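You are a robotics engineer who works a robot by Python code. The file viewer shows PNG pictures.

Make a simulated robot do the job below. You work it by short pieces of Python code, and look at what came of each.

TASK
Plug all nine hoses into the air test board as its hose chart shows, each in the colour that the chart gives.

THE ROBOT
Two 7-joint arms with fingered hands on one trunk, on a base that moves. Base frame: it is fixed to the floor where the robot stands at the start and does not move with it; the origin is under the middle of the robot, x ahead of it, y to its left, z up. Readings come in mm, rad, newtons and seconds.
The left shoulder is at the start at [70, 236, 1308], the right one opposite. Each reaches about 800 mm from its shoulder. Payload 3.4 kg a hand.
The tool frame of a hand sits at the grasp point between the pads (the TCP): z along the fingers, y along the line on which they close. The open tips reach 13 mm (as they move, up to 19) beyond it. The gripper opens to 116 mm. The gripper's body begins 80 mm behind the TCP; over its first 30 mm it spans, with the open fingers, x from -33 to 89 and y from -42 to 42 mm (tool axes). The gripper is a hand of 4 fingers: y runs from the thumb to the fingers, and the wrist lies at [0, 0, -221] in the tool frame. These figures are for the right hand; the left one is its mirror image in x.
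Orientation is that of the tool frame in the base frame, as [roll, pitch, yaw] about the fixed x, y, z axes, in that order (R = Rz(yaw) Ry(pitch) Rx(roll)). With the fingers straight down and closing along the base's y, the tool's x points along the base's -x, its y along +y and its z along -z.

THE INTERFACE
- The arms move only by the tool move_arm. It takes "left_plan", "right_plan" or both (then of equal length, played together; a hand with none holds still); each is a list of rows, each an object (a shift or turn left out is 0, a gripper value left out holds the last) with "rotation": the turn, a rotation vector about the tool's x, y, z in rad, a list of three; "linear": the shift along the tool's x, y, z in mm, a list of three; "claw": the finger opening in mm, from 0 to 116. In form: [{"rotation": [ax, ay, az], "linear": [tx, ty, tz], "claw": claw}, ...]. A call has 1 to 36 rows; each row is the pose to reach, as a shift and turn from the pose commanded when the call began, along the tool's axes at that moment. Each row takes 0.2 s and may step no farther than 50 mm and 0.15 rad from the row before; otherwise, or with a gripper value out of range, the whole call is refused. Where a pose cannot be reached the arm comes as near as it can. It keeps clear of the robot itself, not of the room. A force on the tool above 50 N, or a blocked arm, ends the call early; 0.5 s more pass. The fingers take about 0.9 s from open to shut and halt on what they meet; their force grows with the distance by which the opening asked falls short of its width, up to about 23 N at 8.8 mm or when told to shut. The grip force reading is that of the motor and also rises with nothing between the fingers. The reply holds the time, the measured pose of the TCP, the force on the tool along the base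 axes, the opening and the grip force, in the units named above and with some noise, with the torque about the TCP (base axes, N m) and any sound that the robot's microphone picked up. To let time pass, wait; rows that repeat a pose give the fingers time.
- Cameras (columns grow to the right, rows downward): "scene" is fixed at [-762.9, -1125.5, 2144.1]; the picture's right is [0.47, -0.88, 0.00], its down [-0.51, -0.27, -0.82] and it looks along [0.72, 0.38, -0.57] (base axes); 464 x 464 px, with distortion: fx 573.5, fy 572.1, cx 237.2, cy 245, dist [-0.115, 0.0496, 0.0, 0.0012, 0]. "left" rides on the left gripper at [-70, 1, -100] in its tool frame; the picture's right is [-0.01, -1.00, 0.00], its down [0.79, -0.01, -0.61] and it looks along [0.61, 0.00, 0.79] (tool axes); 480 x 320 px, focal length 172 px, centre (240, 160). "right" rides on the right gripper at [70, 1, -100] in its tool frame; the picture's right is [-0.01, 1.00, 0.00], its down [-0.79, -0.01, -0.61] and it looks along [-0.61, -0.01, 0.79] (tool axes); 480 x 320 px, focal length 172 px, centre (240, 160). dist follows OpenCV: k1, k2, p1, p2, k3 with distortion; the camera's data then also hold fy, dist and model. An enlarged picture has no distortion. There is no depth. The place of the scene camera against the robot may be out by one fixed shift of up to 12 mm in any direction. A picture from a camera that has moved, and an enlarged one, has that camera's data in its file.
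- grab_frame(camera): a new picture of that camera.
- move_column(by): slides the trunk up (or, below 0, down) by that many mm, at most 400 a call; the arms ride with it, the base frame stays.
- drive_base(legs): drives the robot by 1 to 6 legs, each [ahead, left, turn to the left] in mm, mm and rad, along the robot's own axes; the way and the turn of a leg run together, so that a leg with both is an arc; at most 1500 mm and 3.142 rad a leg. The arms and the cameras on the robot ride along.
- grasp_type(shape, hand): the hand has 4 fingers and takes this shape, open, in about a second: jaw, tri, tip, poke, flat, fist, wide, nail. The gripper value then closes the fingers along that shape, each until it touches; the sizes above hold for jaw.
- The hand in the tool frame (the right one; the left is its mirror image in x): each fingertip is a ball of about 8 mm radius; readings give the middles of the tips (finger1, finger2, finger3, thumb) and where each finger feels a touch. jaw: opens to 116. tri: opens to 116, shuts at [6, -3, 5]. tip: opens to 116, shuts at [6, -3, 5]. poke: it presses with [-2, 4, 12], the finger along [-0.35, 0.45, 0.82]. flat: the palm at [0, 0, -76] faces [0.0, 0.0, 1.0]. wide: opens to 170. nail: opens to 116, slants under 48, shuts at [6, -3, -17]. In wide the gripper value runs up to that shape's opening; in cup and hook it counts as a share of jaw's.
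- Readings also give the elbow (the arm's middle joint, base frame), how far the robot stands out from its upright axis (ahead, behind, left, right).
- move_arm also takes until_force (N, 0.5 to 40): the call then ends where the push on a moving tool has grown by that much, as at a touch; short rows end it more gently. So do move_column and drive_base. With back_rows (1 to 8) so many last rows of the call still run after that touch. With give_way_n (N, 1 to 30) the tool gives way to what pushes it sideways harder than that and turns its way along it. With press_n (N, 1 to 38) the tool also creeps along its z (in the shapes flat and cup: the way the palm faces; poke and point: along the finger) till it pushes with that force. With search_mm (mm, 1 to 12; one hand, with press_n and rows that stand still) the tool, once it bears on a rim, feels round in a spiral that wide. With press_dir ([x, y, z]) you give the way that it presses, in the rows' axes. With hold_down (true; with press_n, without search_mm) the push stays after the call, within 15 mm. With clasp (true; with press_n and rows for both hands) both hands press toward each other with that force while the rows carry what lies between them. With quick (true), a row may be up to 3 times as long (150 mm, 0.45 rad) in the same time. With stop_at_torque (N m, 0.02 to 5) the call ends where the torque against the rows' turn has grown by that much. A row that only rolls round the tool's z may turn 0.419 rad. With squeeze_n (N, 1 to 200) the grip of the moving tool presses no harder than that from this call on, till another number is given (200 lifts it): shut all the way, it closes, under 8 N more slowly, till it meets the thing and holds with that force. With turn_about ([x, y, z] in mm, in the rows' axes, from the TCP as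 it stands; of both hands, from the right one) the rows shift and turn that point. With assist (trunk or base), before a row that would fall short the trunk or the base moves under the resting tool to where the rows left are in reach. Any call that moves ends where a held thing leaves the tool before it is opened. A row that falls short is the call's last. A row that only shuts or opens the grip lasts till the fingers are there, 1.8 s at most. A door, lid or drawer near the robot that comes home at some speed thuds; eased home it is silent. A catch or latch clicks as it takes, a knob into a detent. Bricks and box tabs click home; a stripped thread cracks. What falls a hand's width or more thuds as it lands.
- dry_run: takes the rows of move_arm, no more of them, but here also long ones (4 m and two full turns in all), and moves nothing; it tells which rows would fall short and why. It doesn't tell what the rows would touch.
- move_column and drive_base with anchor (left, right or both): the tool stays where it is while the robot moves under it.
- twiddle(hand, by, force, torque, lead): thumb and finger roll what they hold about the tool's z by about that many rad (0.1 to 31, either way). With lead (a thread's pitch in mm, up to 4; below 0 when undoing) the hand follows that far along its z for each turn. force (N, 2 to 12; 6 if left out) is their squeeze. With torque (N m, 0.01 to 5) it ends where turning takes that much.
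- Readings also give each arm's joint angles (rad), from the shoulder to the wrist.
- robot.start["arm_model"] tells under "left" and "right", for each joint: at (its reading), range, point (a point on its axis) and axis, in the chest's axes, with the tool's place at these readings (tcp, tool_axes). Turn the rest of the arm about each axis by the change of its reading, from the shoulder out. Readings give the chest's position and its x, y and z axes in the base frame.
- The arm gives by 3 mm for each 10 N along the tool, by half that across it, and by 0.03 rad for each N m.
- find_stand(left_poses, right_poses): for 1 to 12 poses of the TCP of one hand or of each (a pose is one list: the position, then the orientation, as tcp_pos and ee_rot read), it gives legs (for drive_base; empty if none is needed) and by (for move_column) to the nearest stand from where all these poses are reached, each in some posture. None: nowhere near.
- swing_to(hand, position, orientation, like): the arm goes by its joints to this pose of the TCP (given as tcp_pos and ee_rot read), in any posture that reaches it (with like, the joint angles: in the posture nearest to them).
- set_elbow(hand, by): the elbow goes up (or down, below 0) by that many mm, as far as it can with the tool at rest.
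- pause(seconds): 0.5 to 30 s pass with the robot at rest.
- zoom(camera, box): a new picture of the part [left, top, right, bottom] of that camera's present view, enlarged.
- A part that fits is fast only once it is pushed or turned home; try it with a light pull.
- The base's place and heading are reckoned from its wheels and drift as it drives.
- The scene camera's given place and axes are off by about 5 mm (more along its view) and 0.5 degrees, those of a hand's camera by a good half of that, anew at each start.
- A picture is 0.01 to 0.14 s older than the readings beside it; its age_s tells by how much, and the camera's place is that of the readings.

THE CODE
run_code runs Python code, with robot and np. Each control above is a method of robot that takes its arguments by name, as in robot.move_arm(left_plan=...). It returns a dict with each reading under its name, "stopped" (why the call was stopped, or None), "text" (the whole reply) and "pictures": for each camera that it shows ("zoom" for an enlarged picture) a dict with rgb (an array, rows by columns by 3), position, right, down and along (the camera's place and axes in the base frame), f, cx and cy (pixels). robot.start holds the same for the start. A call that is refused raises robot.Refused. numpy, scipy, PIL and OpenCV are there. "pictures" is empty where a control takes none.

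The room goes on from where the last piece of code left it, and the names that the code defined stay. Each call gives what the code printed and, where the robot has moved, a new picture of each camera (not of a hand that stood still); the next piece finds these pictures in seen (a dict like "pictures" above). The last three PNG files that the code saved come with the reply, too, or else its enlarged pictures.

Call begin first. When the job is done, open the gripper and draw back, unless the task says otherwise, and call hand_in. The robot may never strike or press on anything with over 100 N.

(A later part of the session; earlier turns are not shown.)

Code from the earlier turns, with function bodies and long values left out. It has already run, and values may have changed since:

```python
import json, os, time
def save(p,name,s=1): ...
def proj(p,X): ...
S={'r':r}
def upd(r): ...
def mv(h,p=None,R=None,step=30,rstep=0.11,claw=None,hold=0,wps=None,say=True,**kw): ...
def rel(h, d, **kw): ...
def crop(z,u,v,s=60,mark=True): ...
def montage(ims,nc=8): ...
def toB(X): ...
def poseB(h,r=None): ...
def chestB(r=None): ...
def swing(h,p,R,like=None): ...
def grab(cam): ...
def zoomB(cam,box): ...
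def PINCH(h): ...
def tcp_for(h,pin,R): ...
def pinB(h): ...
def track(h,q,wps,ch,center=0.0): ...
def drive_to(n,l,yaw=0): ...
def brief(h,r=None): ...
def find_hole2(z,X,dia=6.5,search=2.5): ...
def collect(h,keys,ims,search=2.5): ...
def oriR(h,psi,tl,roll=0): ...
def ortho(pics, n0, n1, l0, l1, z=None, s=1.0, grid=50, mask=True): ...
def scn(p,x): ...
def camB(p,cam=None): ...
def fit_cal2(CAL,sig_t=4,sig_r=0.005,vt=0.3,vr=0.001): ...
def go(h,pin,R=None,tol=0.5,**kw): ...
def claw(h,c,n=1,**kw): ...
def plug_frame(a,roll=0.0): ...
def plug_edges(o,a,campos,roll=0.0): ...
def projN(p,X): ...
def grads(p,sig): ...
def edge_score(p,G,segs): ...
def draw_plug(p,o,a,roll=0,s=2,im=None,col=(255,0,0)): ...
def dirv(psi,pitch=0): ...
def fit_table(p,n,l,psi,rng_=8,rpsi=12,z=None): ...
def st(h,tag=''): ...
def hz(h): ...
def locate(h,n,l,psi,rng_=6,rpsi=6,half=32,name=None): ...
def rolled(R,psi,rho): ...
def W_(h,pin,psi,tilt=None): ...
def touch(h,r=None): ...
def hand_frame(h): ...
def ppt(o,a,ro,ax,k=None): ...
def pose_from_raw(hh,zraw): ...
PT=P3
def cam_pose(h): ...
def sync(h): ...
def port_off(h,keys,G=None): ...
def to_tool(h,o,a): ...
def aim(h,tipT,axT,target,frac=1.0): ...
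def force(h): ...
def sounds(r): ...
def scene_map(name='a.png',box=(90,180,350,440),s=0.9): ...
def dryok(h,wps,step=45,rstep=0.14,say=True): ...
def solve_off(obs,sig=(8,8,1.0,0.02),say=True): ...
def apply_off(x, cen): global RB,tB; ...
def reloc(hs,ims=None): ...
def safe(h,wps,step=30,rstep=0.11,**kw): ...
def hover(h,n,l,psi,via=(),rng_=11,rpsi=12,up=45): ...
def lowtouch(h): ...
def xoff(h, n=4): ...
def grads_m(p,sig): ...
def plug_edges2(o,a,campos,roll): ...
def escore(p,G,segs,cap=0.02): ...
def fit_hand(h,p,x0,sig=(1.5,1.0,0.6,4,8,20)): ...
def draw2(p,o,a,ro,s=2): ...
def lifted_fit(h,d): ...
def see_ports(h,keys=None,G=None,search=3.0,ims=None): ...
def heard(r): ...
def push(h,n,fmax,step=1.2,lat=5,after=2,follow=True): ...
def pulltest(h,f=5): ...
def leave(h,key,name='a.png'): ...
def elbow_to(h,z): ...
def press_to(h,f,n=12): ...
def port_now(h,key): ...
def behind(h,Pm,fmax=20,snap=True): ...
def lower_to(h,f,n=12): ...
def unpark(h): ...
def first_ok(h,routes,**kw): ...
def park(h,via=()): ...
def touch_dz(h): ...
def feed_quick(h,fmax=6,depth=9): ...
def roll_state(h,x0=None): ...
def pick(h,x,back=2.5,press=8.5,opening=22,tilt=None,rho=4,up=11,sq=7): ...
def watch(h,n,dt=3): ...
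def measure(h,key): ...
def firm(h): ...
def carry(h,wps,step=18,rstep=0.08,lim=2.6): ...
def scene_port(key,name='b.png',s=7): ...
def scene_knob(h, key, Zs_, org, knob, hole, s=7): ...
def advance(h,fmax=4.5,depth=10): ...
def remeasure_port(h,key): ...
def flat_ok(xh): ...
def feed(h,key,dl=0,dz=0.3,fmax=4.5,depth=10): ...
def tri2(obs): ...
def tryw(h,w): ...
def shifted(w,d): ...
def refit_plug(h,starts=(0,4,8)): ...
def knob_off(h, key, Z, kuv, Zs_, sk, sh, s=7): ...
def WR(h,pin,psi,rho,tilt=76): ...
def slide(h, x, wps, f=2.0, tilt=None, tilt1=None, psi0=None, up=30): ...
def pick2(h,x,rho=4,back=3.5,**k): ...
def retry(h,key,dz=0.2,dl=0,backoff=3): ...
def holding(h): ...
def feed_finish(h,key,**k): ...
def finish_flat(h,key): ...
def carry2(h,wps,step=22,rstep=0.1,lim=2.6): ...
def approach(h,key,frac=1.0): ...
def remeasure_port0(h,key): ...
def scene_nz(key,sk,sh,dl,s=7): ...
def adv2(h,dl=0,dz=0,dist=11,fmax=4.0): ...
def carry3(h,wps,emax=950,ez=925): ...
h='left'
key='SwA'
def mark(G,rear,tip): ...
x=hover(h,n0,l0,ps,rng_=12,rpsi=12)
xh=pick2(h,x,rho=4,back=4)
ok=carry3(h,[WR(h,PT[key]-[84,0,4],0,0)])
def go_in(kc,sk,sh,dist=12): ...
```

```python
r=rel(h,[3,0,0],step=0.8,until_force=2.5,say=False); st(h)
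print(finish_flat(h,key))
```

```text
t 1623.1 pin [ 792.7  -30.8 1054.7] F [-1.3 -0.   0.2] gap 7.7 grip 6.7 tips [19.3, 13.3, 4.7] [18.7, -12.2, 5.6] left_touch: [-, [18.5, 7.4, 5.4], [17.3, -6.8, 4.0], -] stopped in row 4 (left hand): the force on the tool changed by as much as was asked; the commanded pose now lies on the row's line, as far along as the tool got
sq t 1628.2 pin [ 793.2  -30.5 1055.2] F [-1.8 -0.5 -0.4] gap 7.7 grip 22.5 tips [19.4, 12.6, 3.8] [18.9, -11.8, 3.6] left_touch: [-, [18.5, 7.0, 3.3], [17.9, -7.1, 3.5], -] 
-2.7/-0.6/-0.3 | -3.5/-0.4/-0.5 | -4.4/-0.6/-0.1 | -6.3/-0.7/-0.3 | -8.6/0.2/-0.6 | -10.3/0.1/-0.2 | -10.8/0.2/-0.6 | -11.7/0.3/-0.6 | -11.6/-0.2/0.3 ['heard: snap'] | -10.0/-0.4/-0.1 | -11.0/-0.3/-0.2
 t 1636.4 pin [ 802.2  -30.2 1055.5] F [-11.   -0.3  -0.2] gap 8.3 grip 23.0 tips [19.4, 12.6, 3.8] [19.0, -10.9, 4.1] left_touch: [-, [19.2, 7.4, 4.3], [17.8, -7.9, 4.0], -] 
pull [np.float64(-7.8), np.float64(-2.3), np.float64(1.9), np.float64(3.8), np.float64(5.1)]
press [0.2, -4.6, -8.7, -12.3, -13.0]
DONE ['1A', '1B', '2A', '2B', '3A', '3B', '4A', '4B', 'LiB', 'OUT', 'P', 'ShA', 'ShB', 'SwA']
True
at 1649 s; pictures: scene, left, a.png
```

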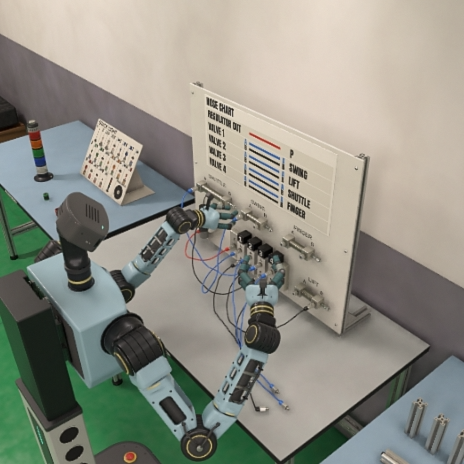

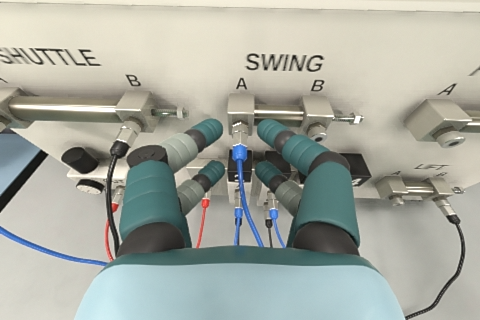

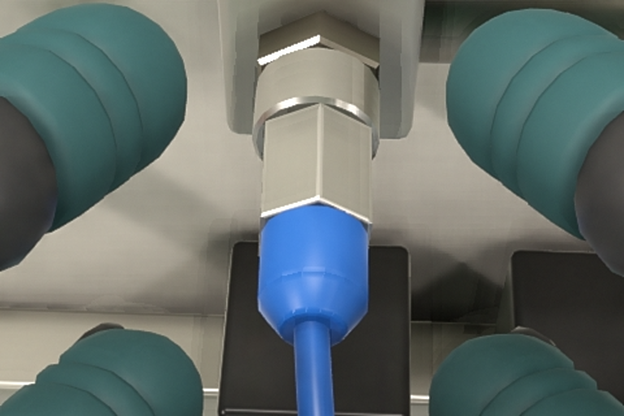

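```python
safe(h,[W_(h,[735,-35,1095],-5,74),W_(h,[640,-140,1070],-15,80)],claw=116,hold=1)
z=scene_map(s=1.0)
drive_to(95,-400)
def reloc(hs,ims=None,search=6):
    upd(robot.pause(seconds=0.5)); obs=[]
    for hh in hs: obs+=see_ports(hh,ims=ims,search=search)
    if not obs: print('no ports seen'); return None
    x,cen,_=solve_off(obs); apply_off(x,cen); return x
x=reloc([h]); print(chestB()[0])
safe(h,[W_(h,[580,-400,980],-45,72),W_(h,[510,-470,900],-75,68)],hold=1); upd(robot.pause(seconds=0.5)); G=grab(h); save(G,'b.png',2)
```

```text
left t 1651.3 stop None pin [ 639.4 -139.5 1068.1] z [ 0.95 -0.25 -0.17] F [-0.1 -0.2 -0.3] gap 115.9 grip 0.1 q [ 0.26  0.05 -0.42  2.33 -0.12 -1.17  1.79] el [262.  26. 891.]
chest [  93.34 -409.3  1149.2 ] yaw -0.1867309651943747 None
ports ['SwB', 'FiA', 'FiB'] off [ 1.55 -5.88  0.83] yaw mrad -5.5 sd [0.48 0.22 0.22] 3.3 max px 1.3
[  94.17 -404.05 1148.2 ]
left t 1656.0 stop None pin [ 511.2 -466.6  898.5] z [ 0.24 -0.9  -0.37] F [0.3 0.1 0.2] gap 115.9 grip 0.0 q [ 0.26  0.43 -0.65  2.06  1.12 -0.91  0.99] el [249. -68. 909.]
at 1656 s; pictures: scene, right, left, a.png, b.png
```

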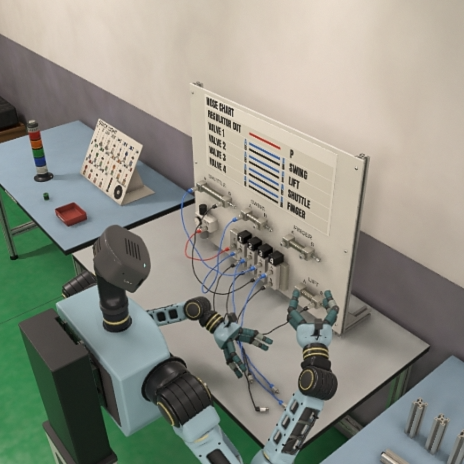

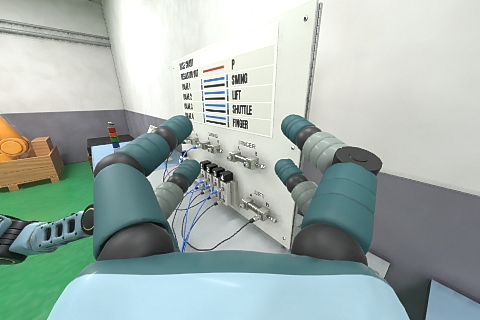

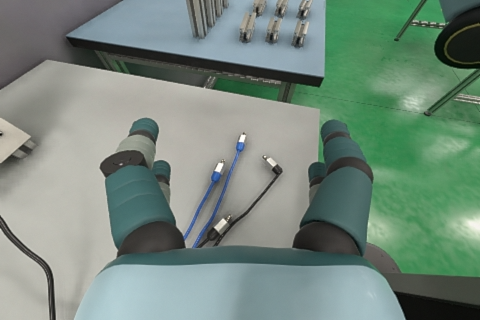

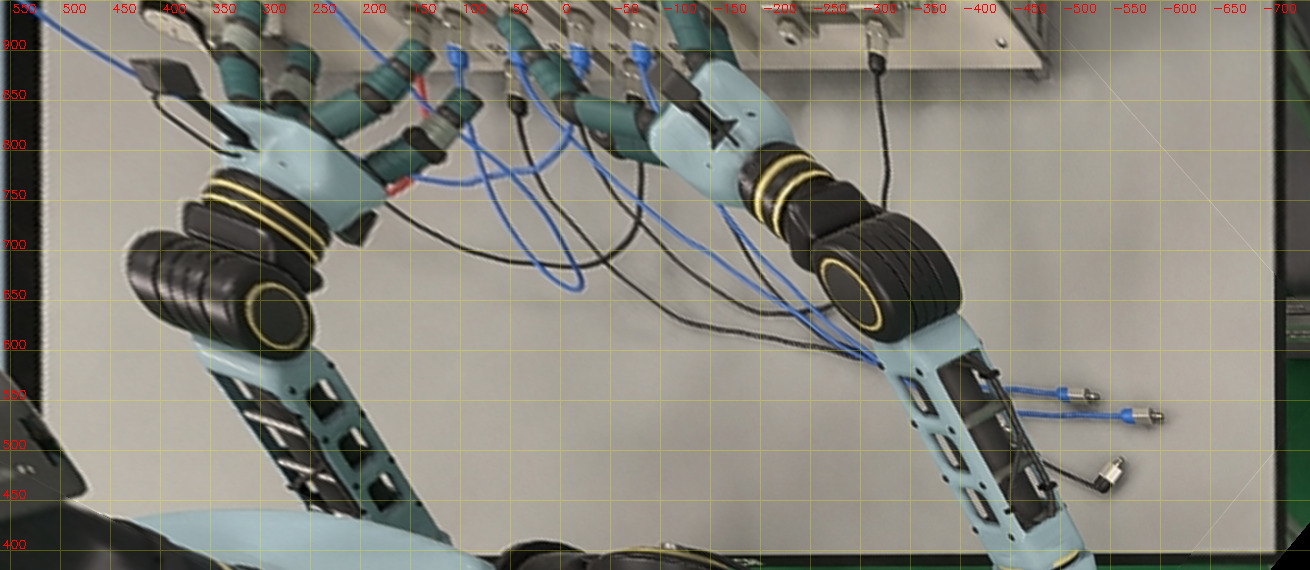

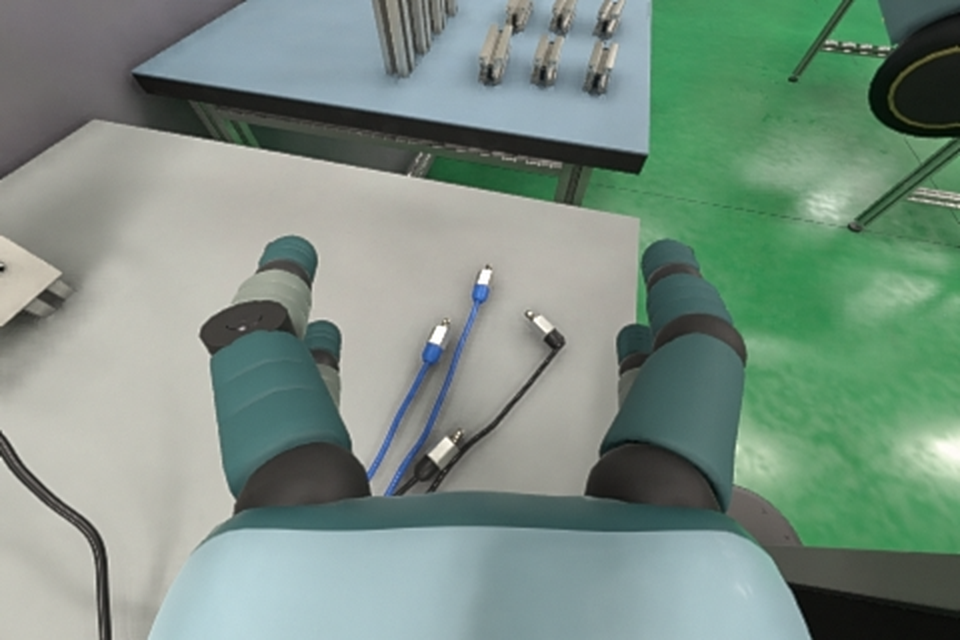

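```python
safe(h,[W_(h,[580,-400,980],-45,72),W_(h,[620,-360,1050],-15,78)],hold=1)
drive_to(90,-250); x=reloc([h]); print(chestB()[0])
w=[W_(h,[560,-200,950],-20,62),W_(h,[570,-190,865],-20,55)]
print(dryok(h,w+[W_(h,[620,-200,788],-20,52),W_(h,[540,-130,788],-25,52),W_(h,[505,-30,788],-30,55)]))
safe(h,w,claw=90,hold=1); upd(robot.pause(seconds=0.5)); G=grab(h); save(G,'b.png',2.5)
save(ortho([G],480,760,-400,50,s=2.5,z=781,mask=False),'a.png')
```

```text
left t 1659.1 stop None pin [ 618.7 -362.2 1052.6] z [ 0.94 -0.26 -0.2 ] F [-1.2  0.1 -0.1] gap 115.9 grip 0.0 q [ 0.23 -0.01 -0.54  2.32 -0.25 -1.2   1.83] el [ 246. -181.  889.]
chest [  89.75 -254.08 1149.5 ] yaw 0.22476106962285627 None
ports ['SwB', 'FiA', 'FiB'] off [-1.08  4.23 -0.67] yaw mrad 2.2 sd [0.52 0.18 0.22] 3.9 max px 0.9
[  90.84 -252.04 1149.3 ]
True
left t 1663.0 stop None pin [ 570.5 -189.4  864.7] z [ 0.77 -0.28 -0.57] F [0.2 1.3 0.4] gap 89.0 grip 0.1 q [-0.04  0.17 -0.49  2.24 -0.06 -1.17  1.78] el [171.  17. 876.]
at 1664 s; pictures: scene, right, left, b.png, a.png
```

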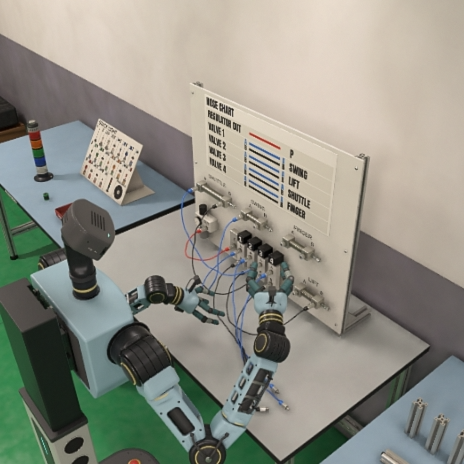

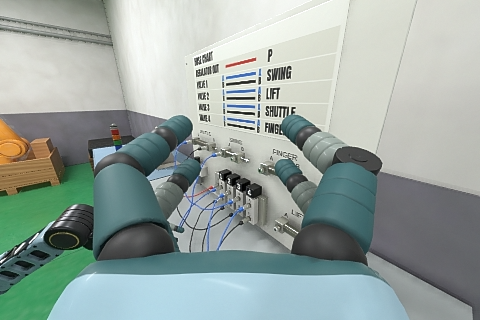

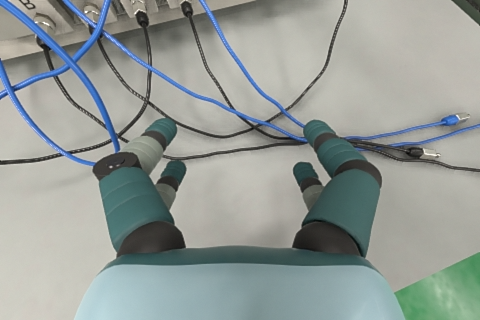

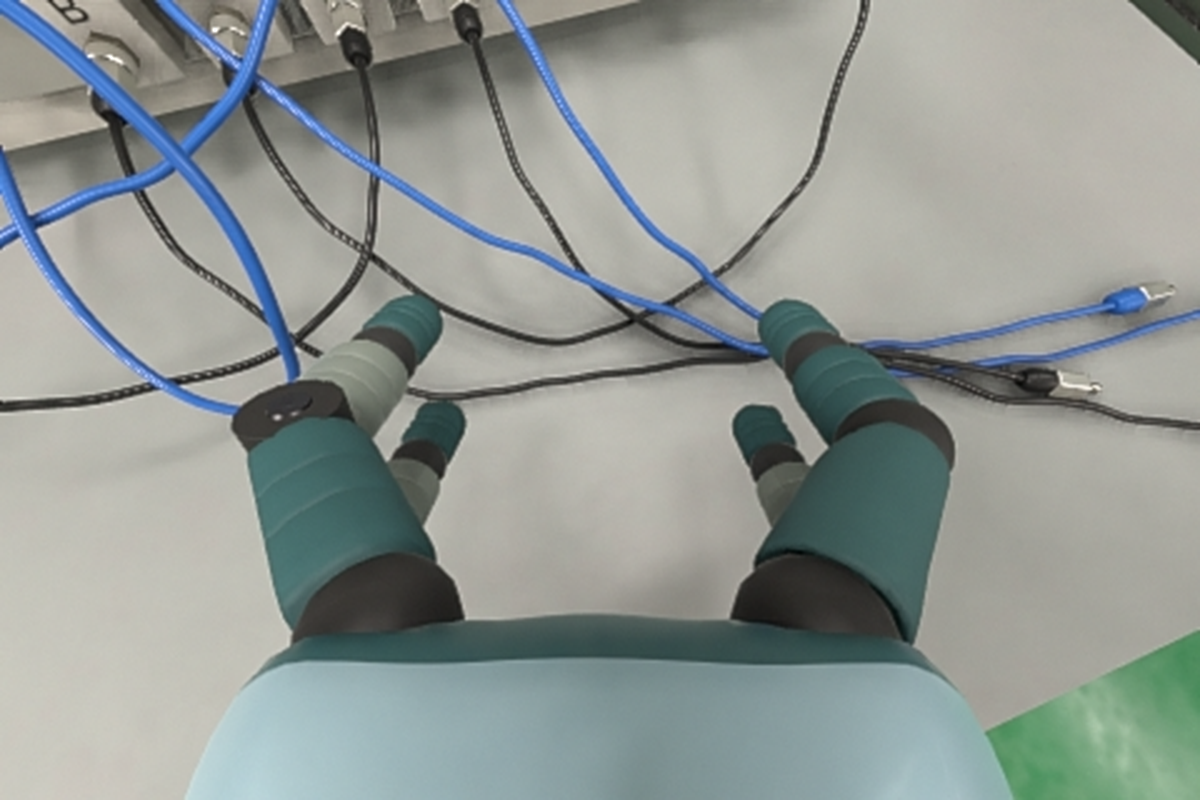

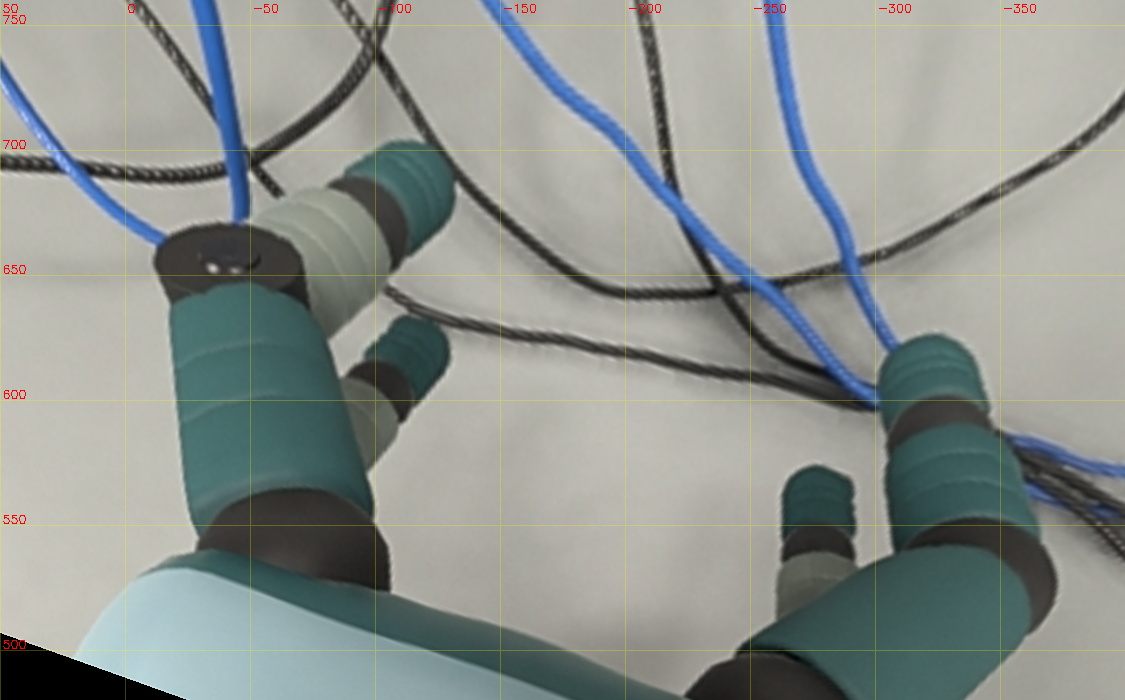

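```python
wr=[W_(h,[644,-148,850],-3,45),W_(h,[644,-148,788],-3,45),W_(h,[560,-130,788],-15,48),W_(h,[480,-95,788],-35,52),W_(h,[435,-70,788],-50,55)]
for d in ([0,0,0],[-40,0,0],[-80,0,0]): print(d,dryok(h,shifted(wr,d)))
```

```text
[0, 0, 0] True
[-40, 0, 0] True
[-80, 0, 0] True
at 1664 s; pictures: scene
```

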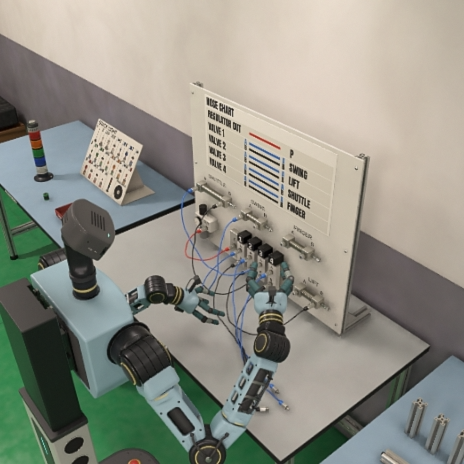

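```python
claw(h,3)
safe(h,[W_(h,[620,-150,850],-3,45),W_(h,[646,-148,805],-3,45)],step=15,hold=2)
upd(robot.pause(seconds=0.5)); sync(h); im1=hz(h)['rgb']
go(h,[646,-148,790],step=4,hold=2,say=False); lower_to(h,1.5); st(h,'down'); zr=pinB(h)[2]; im2=grab(h)['rgb']
mv(h,wps=[W_(h,[570,-132,zr],-13,47)],step=6,rstep=0.04,hold=2,say=False,until_force=7); st(h,'raked')
save(np.hstack([im1,im2,grab(h)['rgb']]),'a.png'); save(zoomB('scene',(170,250,320,420)),'b.png',1.6)
```

```text
left t 1669.3 stop None pin [ 646.2 -150.1  804.4] z [ 0.7  -0.05 -0.71] F [ 0.8 -0.3 -0.6] gap 2.9 grip 0.0 q [ 0.18  0.   -0.39  1.82 -0.18 -1.24  1.91] el [232. -24. 886.]
down t 1673.5 pin [ 644.2 -149.1  789. ] F [0.2 0.  1.5] gap 3.3 grip 0.1 tips [19.1, 9.9, 4.6] [19.5, -10.0, 4.2] left_touch: [-, [23.2, 11.1, 14.0], [22.6, -9.6, 14.1], -] 
raked t 1677.4 pin [ 571.3 -130.5  790.5] F [5.5 1.4 2.9] gap 2.9 grip 0.1 tips [19.0, 5.6, 3.4] [19.5, -10.0, 4.2] no touch stopped in row 15 (left hand): the force on the tool changed by as much as was asked; the commanded pose now lies on the row's line, as far along as the tool got
at 1677 s; pictures: scene, left, a.png, b.png
```

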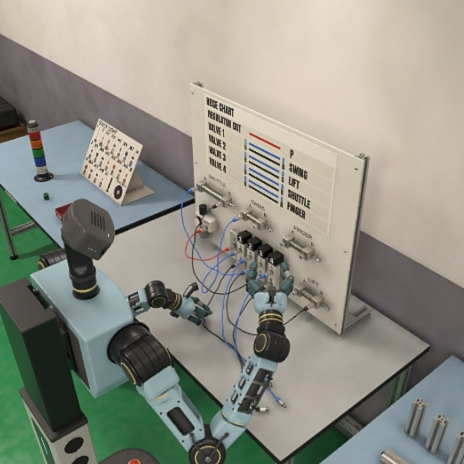

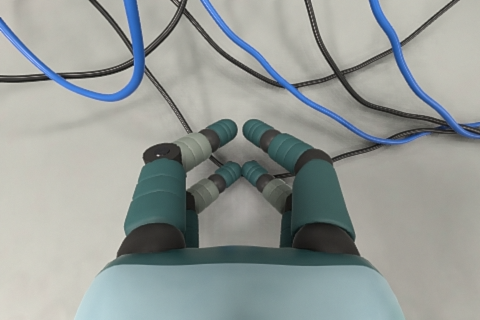

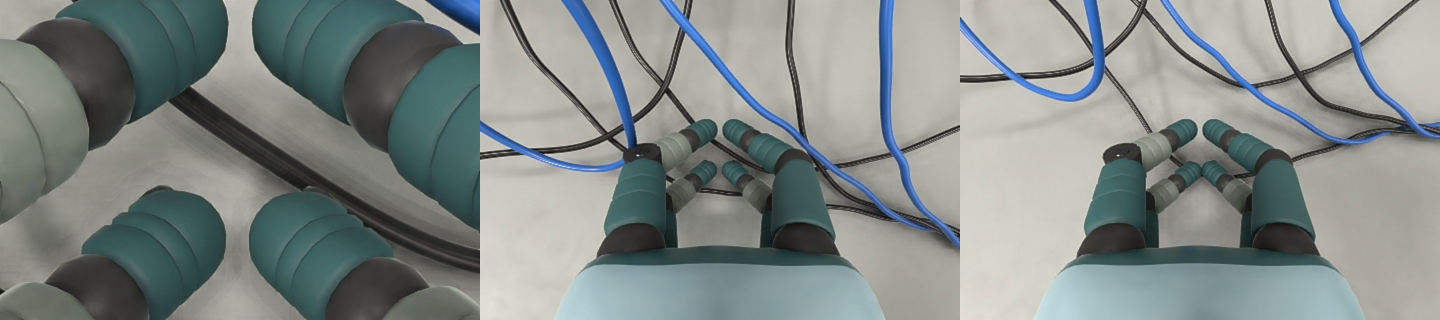

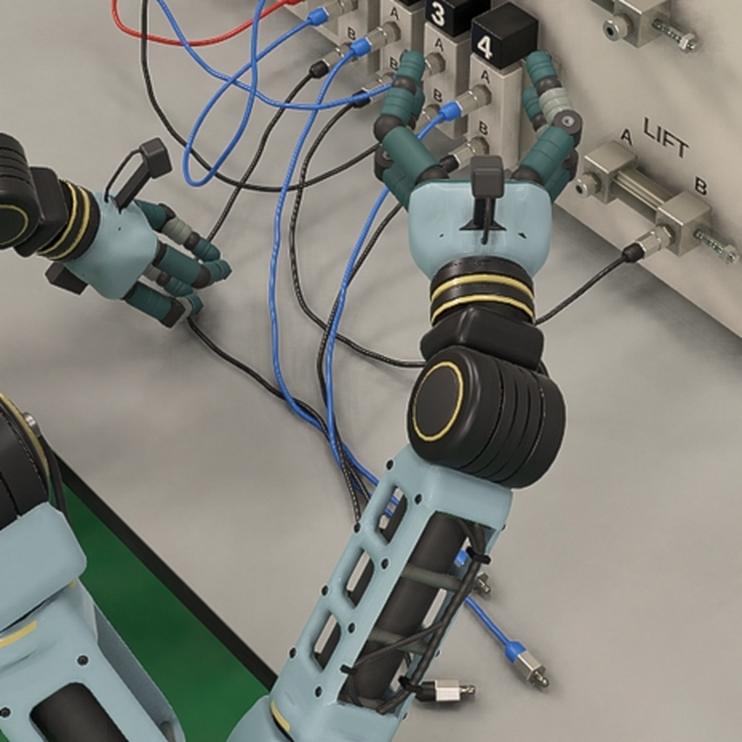

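```python
rel(h,[6,0,0],hold=1,say=False); rel(h,[0,0,25],step=8,hold=1,say=False); st(h)
safe(h,[W_(h,[530,-230,880],-25,55)],claw=100,hold=1); upd(robot.pause(seconds=0.5)); G=grab(h); save(G,'b.png',2.5)
save(ortho([G],430,720,-600,0,s=2,z=781,mask=False),'a.png')
```

```text
t 1679.2 pin [ 578.6 -131.   816.6] F [ 0.2  0.4 -0.2] gap 2.9 grip 0.0 tips [18.9, 9.8, 4.8] [19.4, -9.3, 5.1] no touch 
left t 1680.8 stop None pin [ 530.9 -230.5  878.2] z [ 0.74 -0.34 -0.57] F [ 0.5 -0.6 -0.1] gap 100.4 grip 0.0 q [-0.09  0.13 -0.61  2.32 -0.12 -1.23  1.76] el [157.   3. 873.]
at 1681 s; pictures: scene, left, b.png, a.png
```

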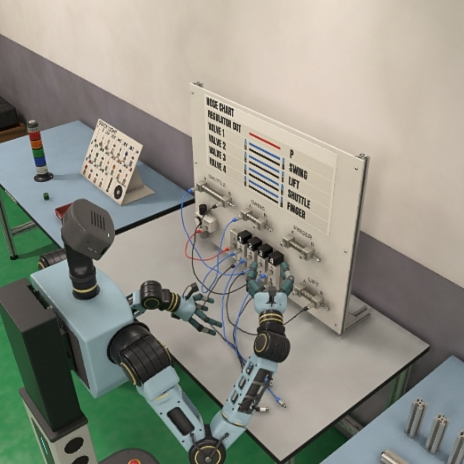

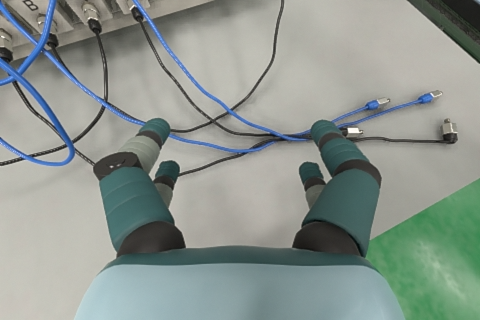

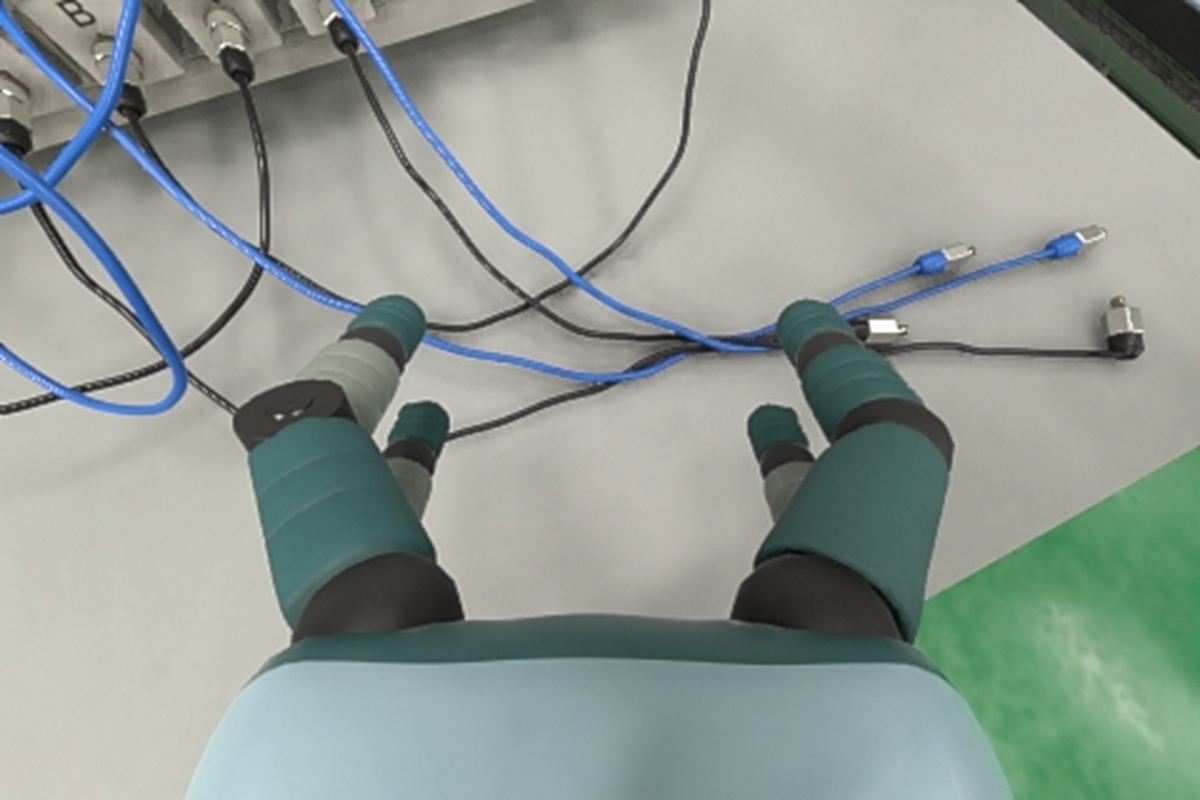

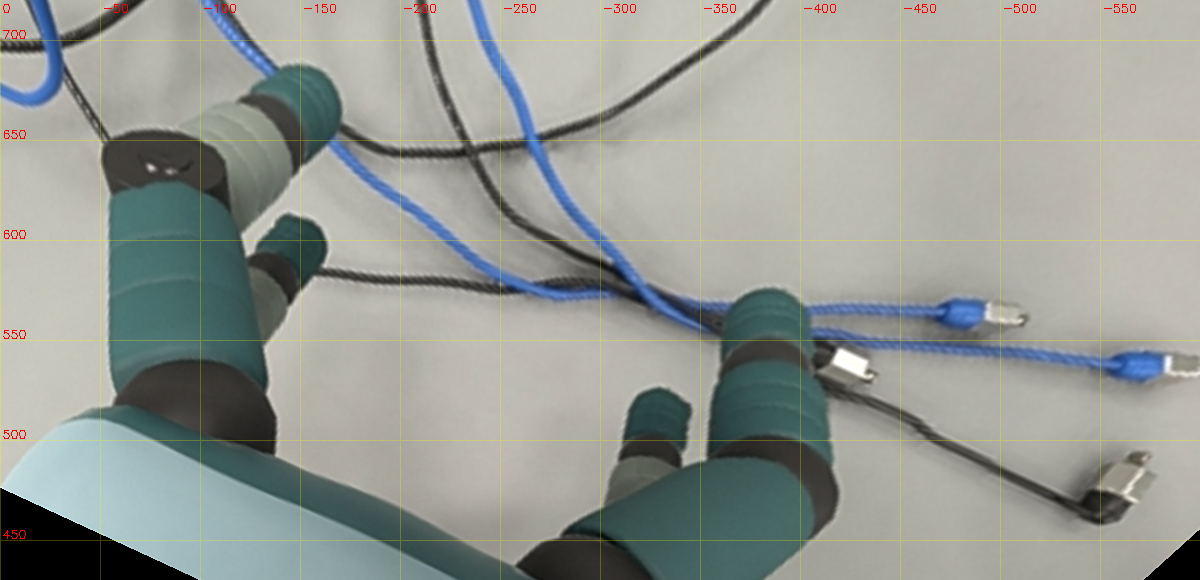

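```python
safe(h,[W_(h,[545,-340,845],-25,50)],claw=116,hold=1); upd(robot.pause(seconds=0.5)); G=grab(h); save(G,'b.png',2)
u,v=proj(G,np.array([560,-350,785.])); Z=zoomB(h,[u-66,v-44,u+66,v+44]); im=Z['rgb'].astype(float)/255; save((255*im**0.6).astype(np.uint8)[60:260],'a.png',3)
u,v=proj(G,np.array([560,-350,785.])); Z=zoomB(h,[u-42,v-28,u+42,v+28]); im=Z['rgb'].astype(float)/255; save((255*im**0.55).astype(np.uint8)[60:260],'c.png',3)
```

```text
left t 1682.9 stop None pin [ 545.  -339.2  843.2] z [ 0.7  -0.32 -0.64] F [ 0.2 -0.5  0.6] gap 115.9 grip 0.1 q [ 0.08 -0.13 -0.8   1.92 -0.33 -1.24  1.9 ] el [198. -70. 886.]
at 1683 s; pictures: scene, left, b.png, a.png, c.png
```

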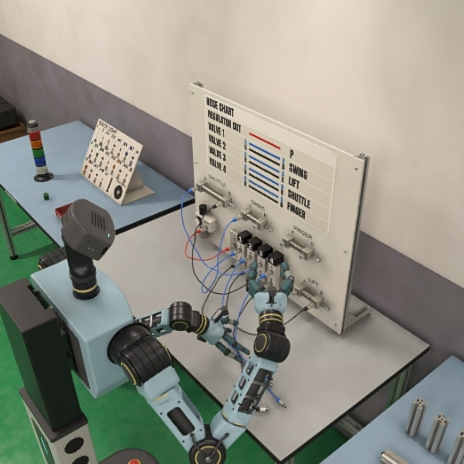

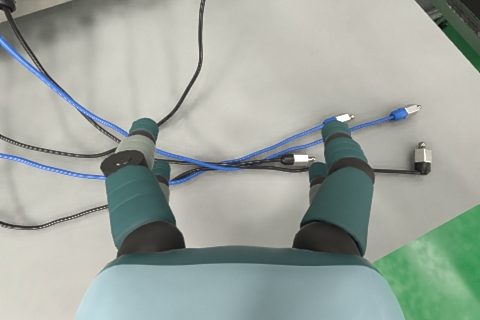

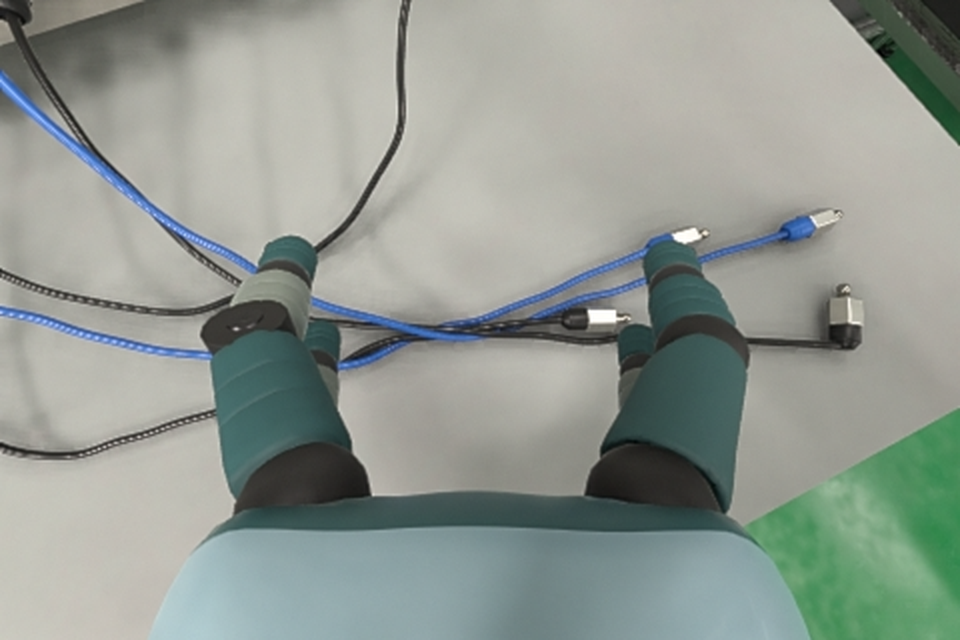

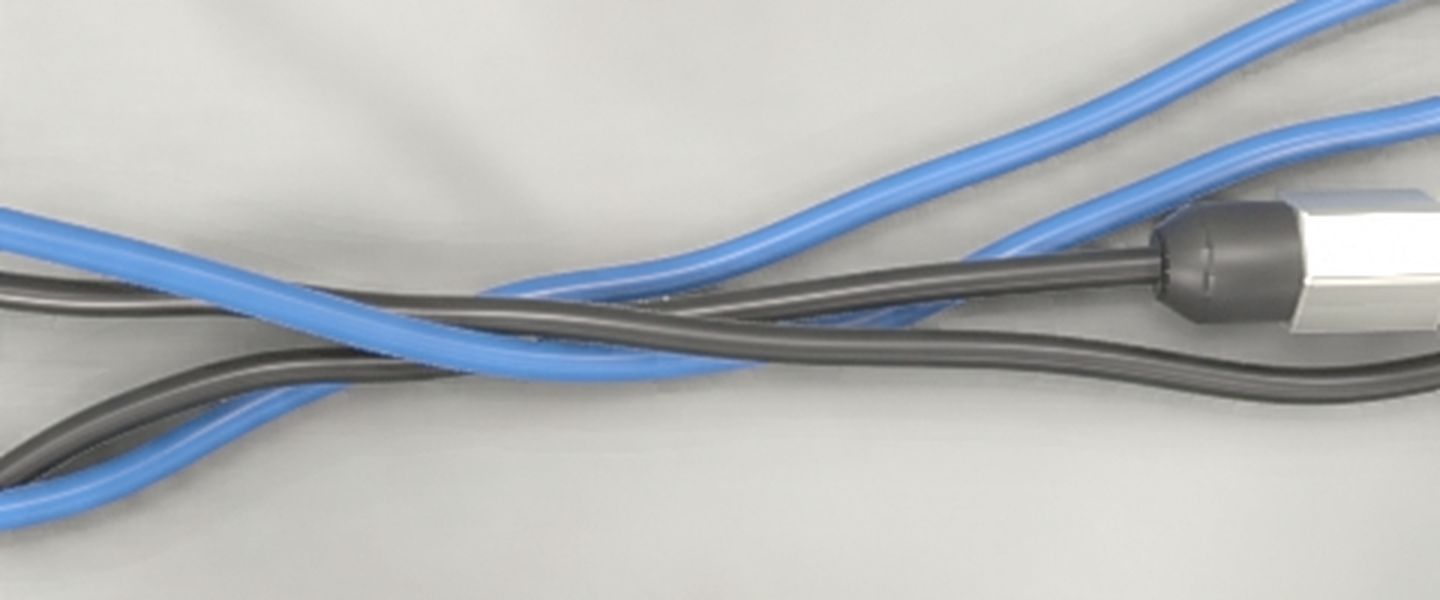

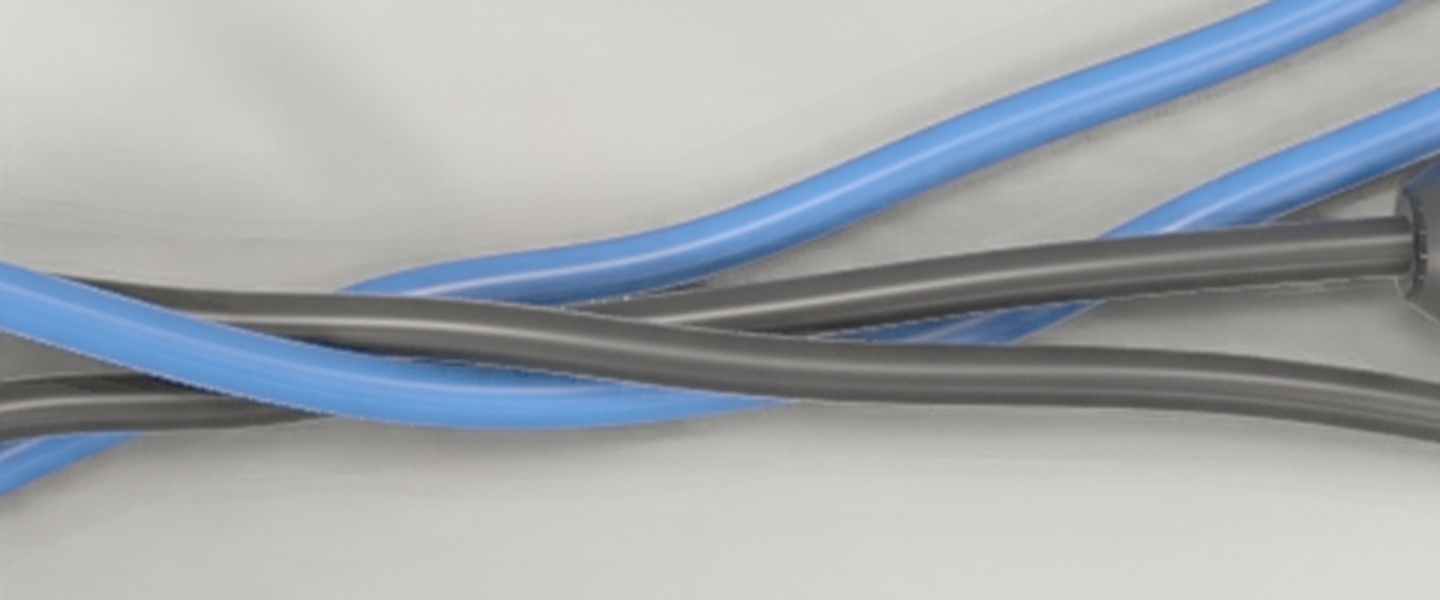

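```python
safe(h,[W_(h,[570,-260,960],-20,66),W_(h,[620,-170,1050],-8,78)],hold=1)
drive_to(110,-470); x=reloc([h]); print(chestB()[0])
w=[W_(h,[560,-480,960],-35,68),W_(h,[470,-545,850],-45,62)]
print(dryok(h,w+[W_(h,[474,-560,792],-40,62),W_(h,[488,-582,792],-90,70),W_(h,[488,-582,786],-90),W_(h,[560,-590,850],-88),W_(h,[650,-595,786],-82)]))
safe(h,w,claw=40,hold=1); upd(robot.pause(seconds=0.5)); G=grab(h); save(G,'a.png',2)
```

```text
left t 1686.1 stop None pin [ 618.3 -168.2 1051.6] z [ 0.97 -0.14 -0.21] F [-0.2 -0.1 -1.1] gap 115.9 grip 0.0 q [ 0.2   0.   -0.49  2.36 -0.32 -1.24  1.86] el [240. -29. 888.]
chest [ 109.64 -474.65 1149.2 ] yaw -0.04346786506214652 None
ports ['FiA', 'FiB'] off [ 0.79 -3.63 -0.07] yaw mrad -2.2 sd [1.01 0.35 0.42] 8.0 max px 0.0
[ 108.44 -471.78 1150.3 ]
True
left t 1691.6 stop None pin [ 471.3 -544.8  847.2] z [ 0.62 -0.62 -0.47] F [0.  0.  0.8] gap 41.0 grip 0.0 q [-0.19  0.25 -0.83  2.28 -0.07 -0.88  1.67] el [ 144. -187.  882.]
at 1692 s; pictures: scene, right, left, a.png
```

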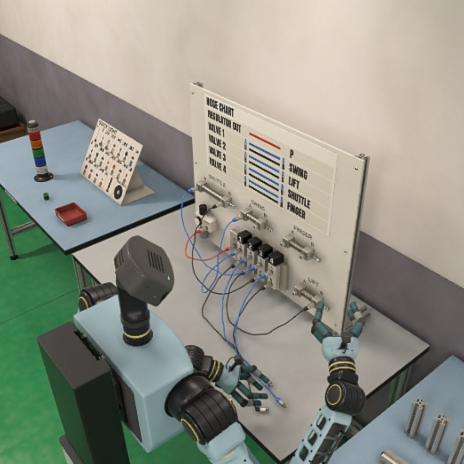

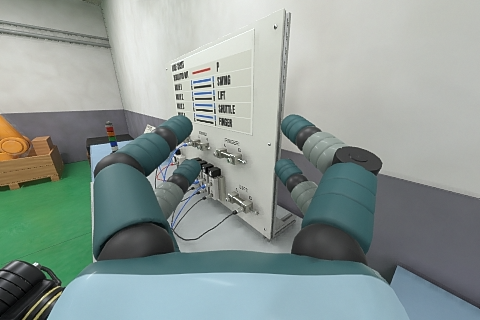

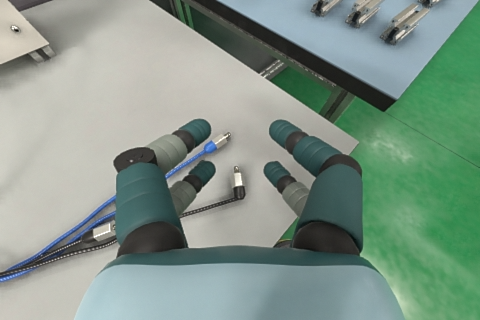

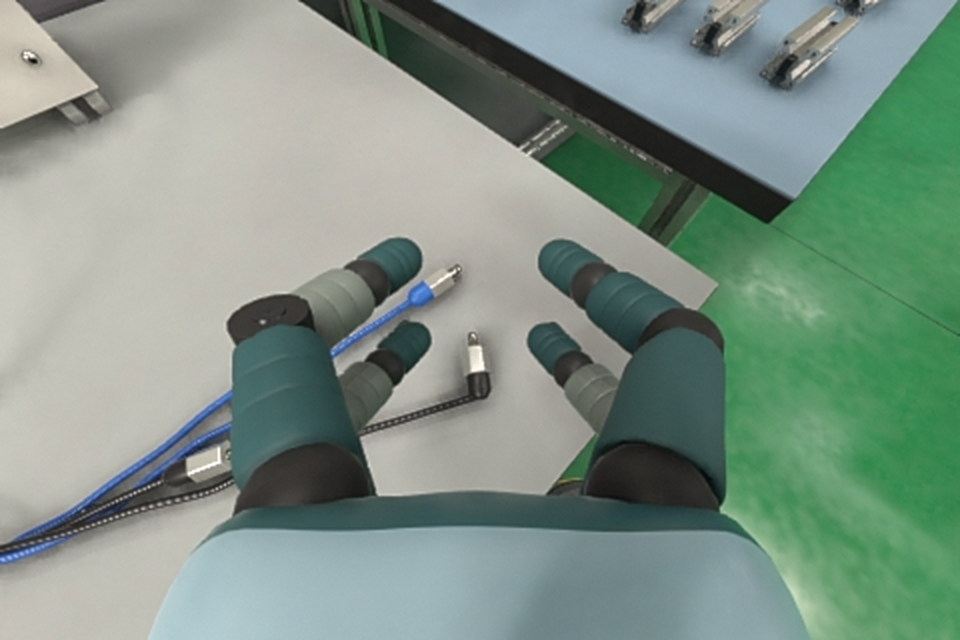

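```python
n0,l0,ps=mark(G,(238.5,186),(236.5,166))
x=locate(h,n0,l0,ps,8,12,36,'b.png')
x=slide(h,x,[(474,-566,-62),(484,-580,-92),(488,-586,-98)],tilt=62,tilt1=68)
```

```text
[ 474.74 -547.14  786.  ] -38.85301221897603
plug [ 472.96 -546.03  -36.71] score 0.325
on t 1702.8 pin [ 473.  -542.8  792.7] F [-1.  -0.5  3.5] gap 6.9 grip 0.1 tips [19.1, 11.9, 5.9] [18.4, -11.8, 5.2] left_touch: [-, [21.2, 5.5, 6.4], [21.6, -7.5, 6.0], -] 
slid t 1709.3 pin [ 488.8 -586.3  793. ] F [0.1 0.6 1.6] gap 7.4 grip 0.1 tips [18.9, 13.5, 4.9] [19.4, -11.0, 5.0] left_touch: [-, [21.3, 7.2, 7.0], [22.8, -4.9, 5.5], -] 
plug [ 490.33 -584.68  -96.08] score 0.338
at 1712 s; pictures: scene, left, b.png, a.png
```

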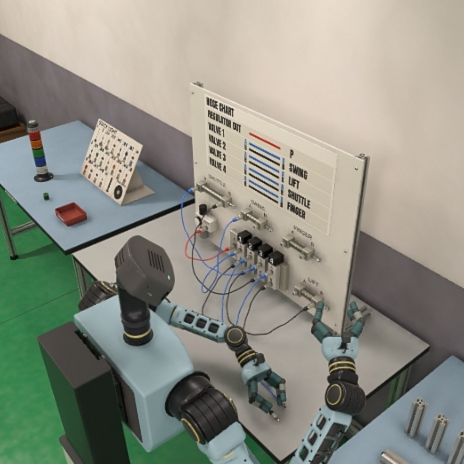

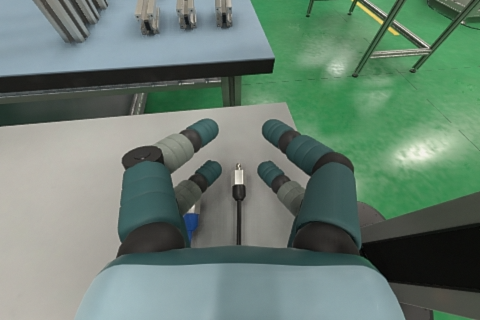

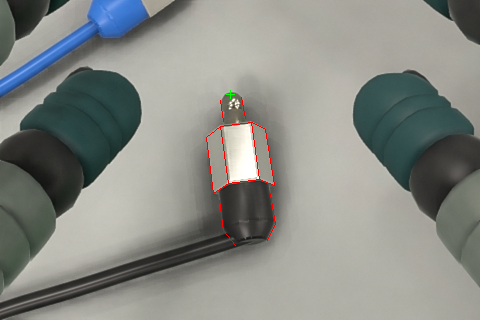

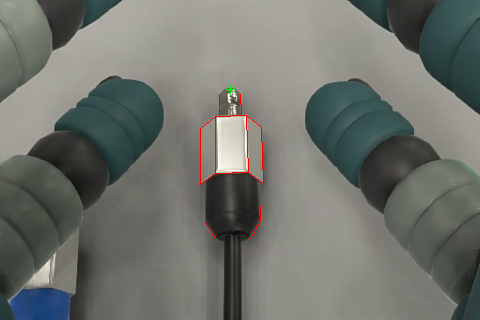

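```python
safe(h,[W_(h,[520,-500,880],-90,66)],claw=116,hold=1); upd(robot.pause(seconds=0.5)); G=grab(h)
save(ortho([G],430,680,-680,-330,s=3,z=786,mask=False),'a.png')
```

```text
left t 1713.5 stop None pin [ 519.  -501.8  881.7] z [-0.   -0.91 -0.41] F [ 0.7 -0.   0.1] gap 116.1 grip 0.2 q [ 0.82  0.79 -1.2   1.9   1.92 -0.66  0.55] el [ 338.  -58. 1015.]
at 1714 s; pictures: scene, left, a.png
```

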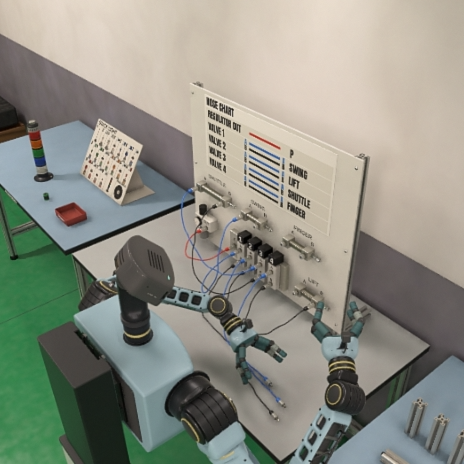

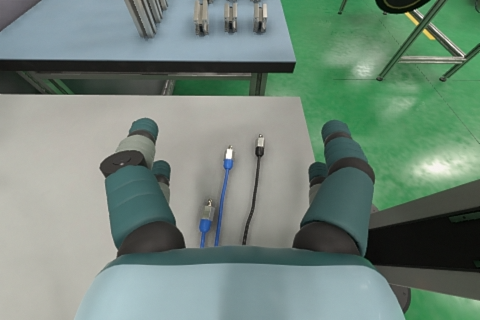

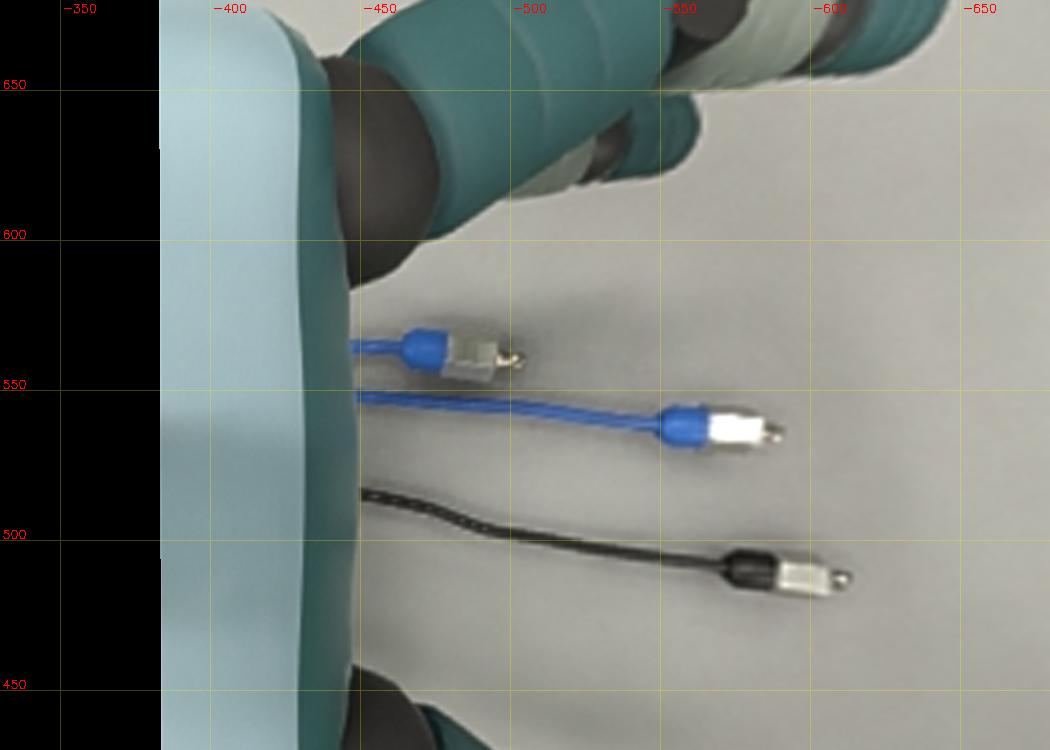

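```python
elbow_to(h,930)
x=hover(h,490,-586,-96,rng_=8,rpsi=8,up=35); print(toB(S['r']['left_elbow']))
xh=pick2(h,x,rho=4,back=4); print(xh,flat_ok(xh))
if flat_ok(xh):
    os.replace('a.png','b.png')
    ok=carry3(h,[WR(h,[505,-578,850],-94,3),WR(h,[590,-590,860],-88,2)],emax=975); print(ok)
    save(zoomB('scene',(190,290,340,440)),'a.png',1.6)
```

```text
left t 1715.1 stop None pin [ 520.1 -503.5  881.5] z [-0.   -0.91 -0.41] F [-0.4  0.2 -0.5] gap 116.1 grip 0.1 q [ 0.39  0.53 -0.66  1.9   1.55 -1.05  0.63] el [ 288. -108.  932.]
left t 1716.7 stop None pin [ 493.3 -569.   820.2] z [-0.1  -0.96 -0.25] F [0.6 0.6 0. ] gap 31.7 grip 0.4 q [ 0.29  0.32 -0.73  1.63  1.66 -1.    0.25] el [ 274. -164.  905.]
plug [ 489.86 -583.95  -96.53] score 0.315
[ 274.23 -163.93  905.  ]
refit [ 490.39 -583.42  -96.03] 0.301
down t 1721.6 pin [ 489.6 -579.7  791.1] F [-1.7  0.7  8.3] gap 20.8 grip 0.1 tips [18.3, 18.6, 4.9] [19.2, -19.1, 5.0] left_touch: [-, [25.8, 40.3, -24.7], -, -] 
closed t 1722.8 pin [ 489.4 -579.4  788.7] F [-1.   0.5  6.4] gap 8.8 grip 0.0 tips [18.2, 14.2, 4.9] [19.0, -13.5, 5.2] left_touch: [-, [20.5, 7.2, 6.0], [21.3, -6.9, 6.1], -] 
offset None
None False
at 1725 s; pictures: scene, left, a.png
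```

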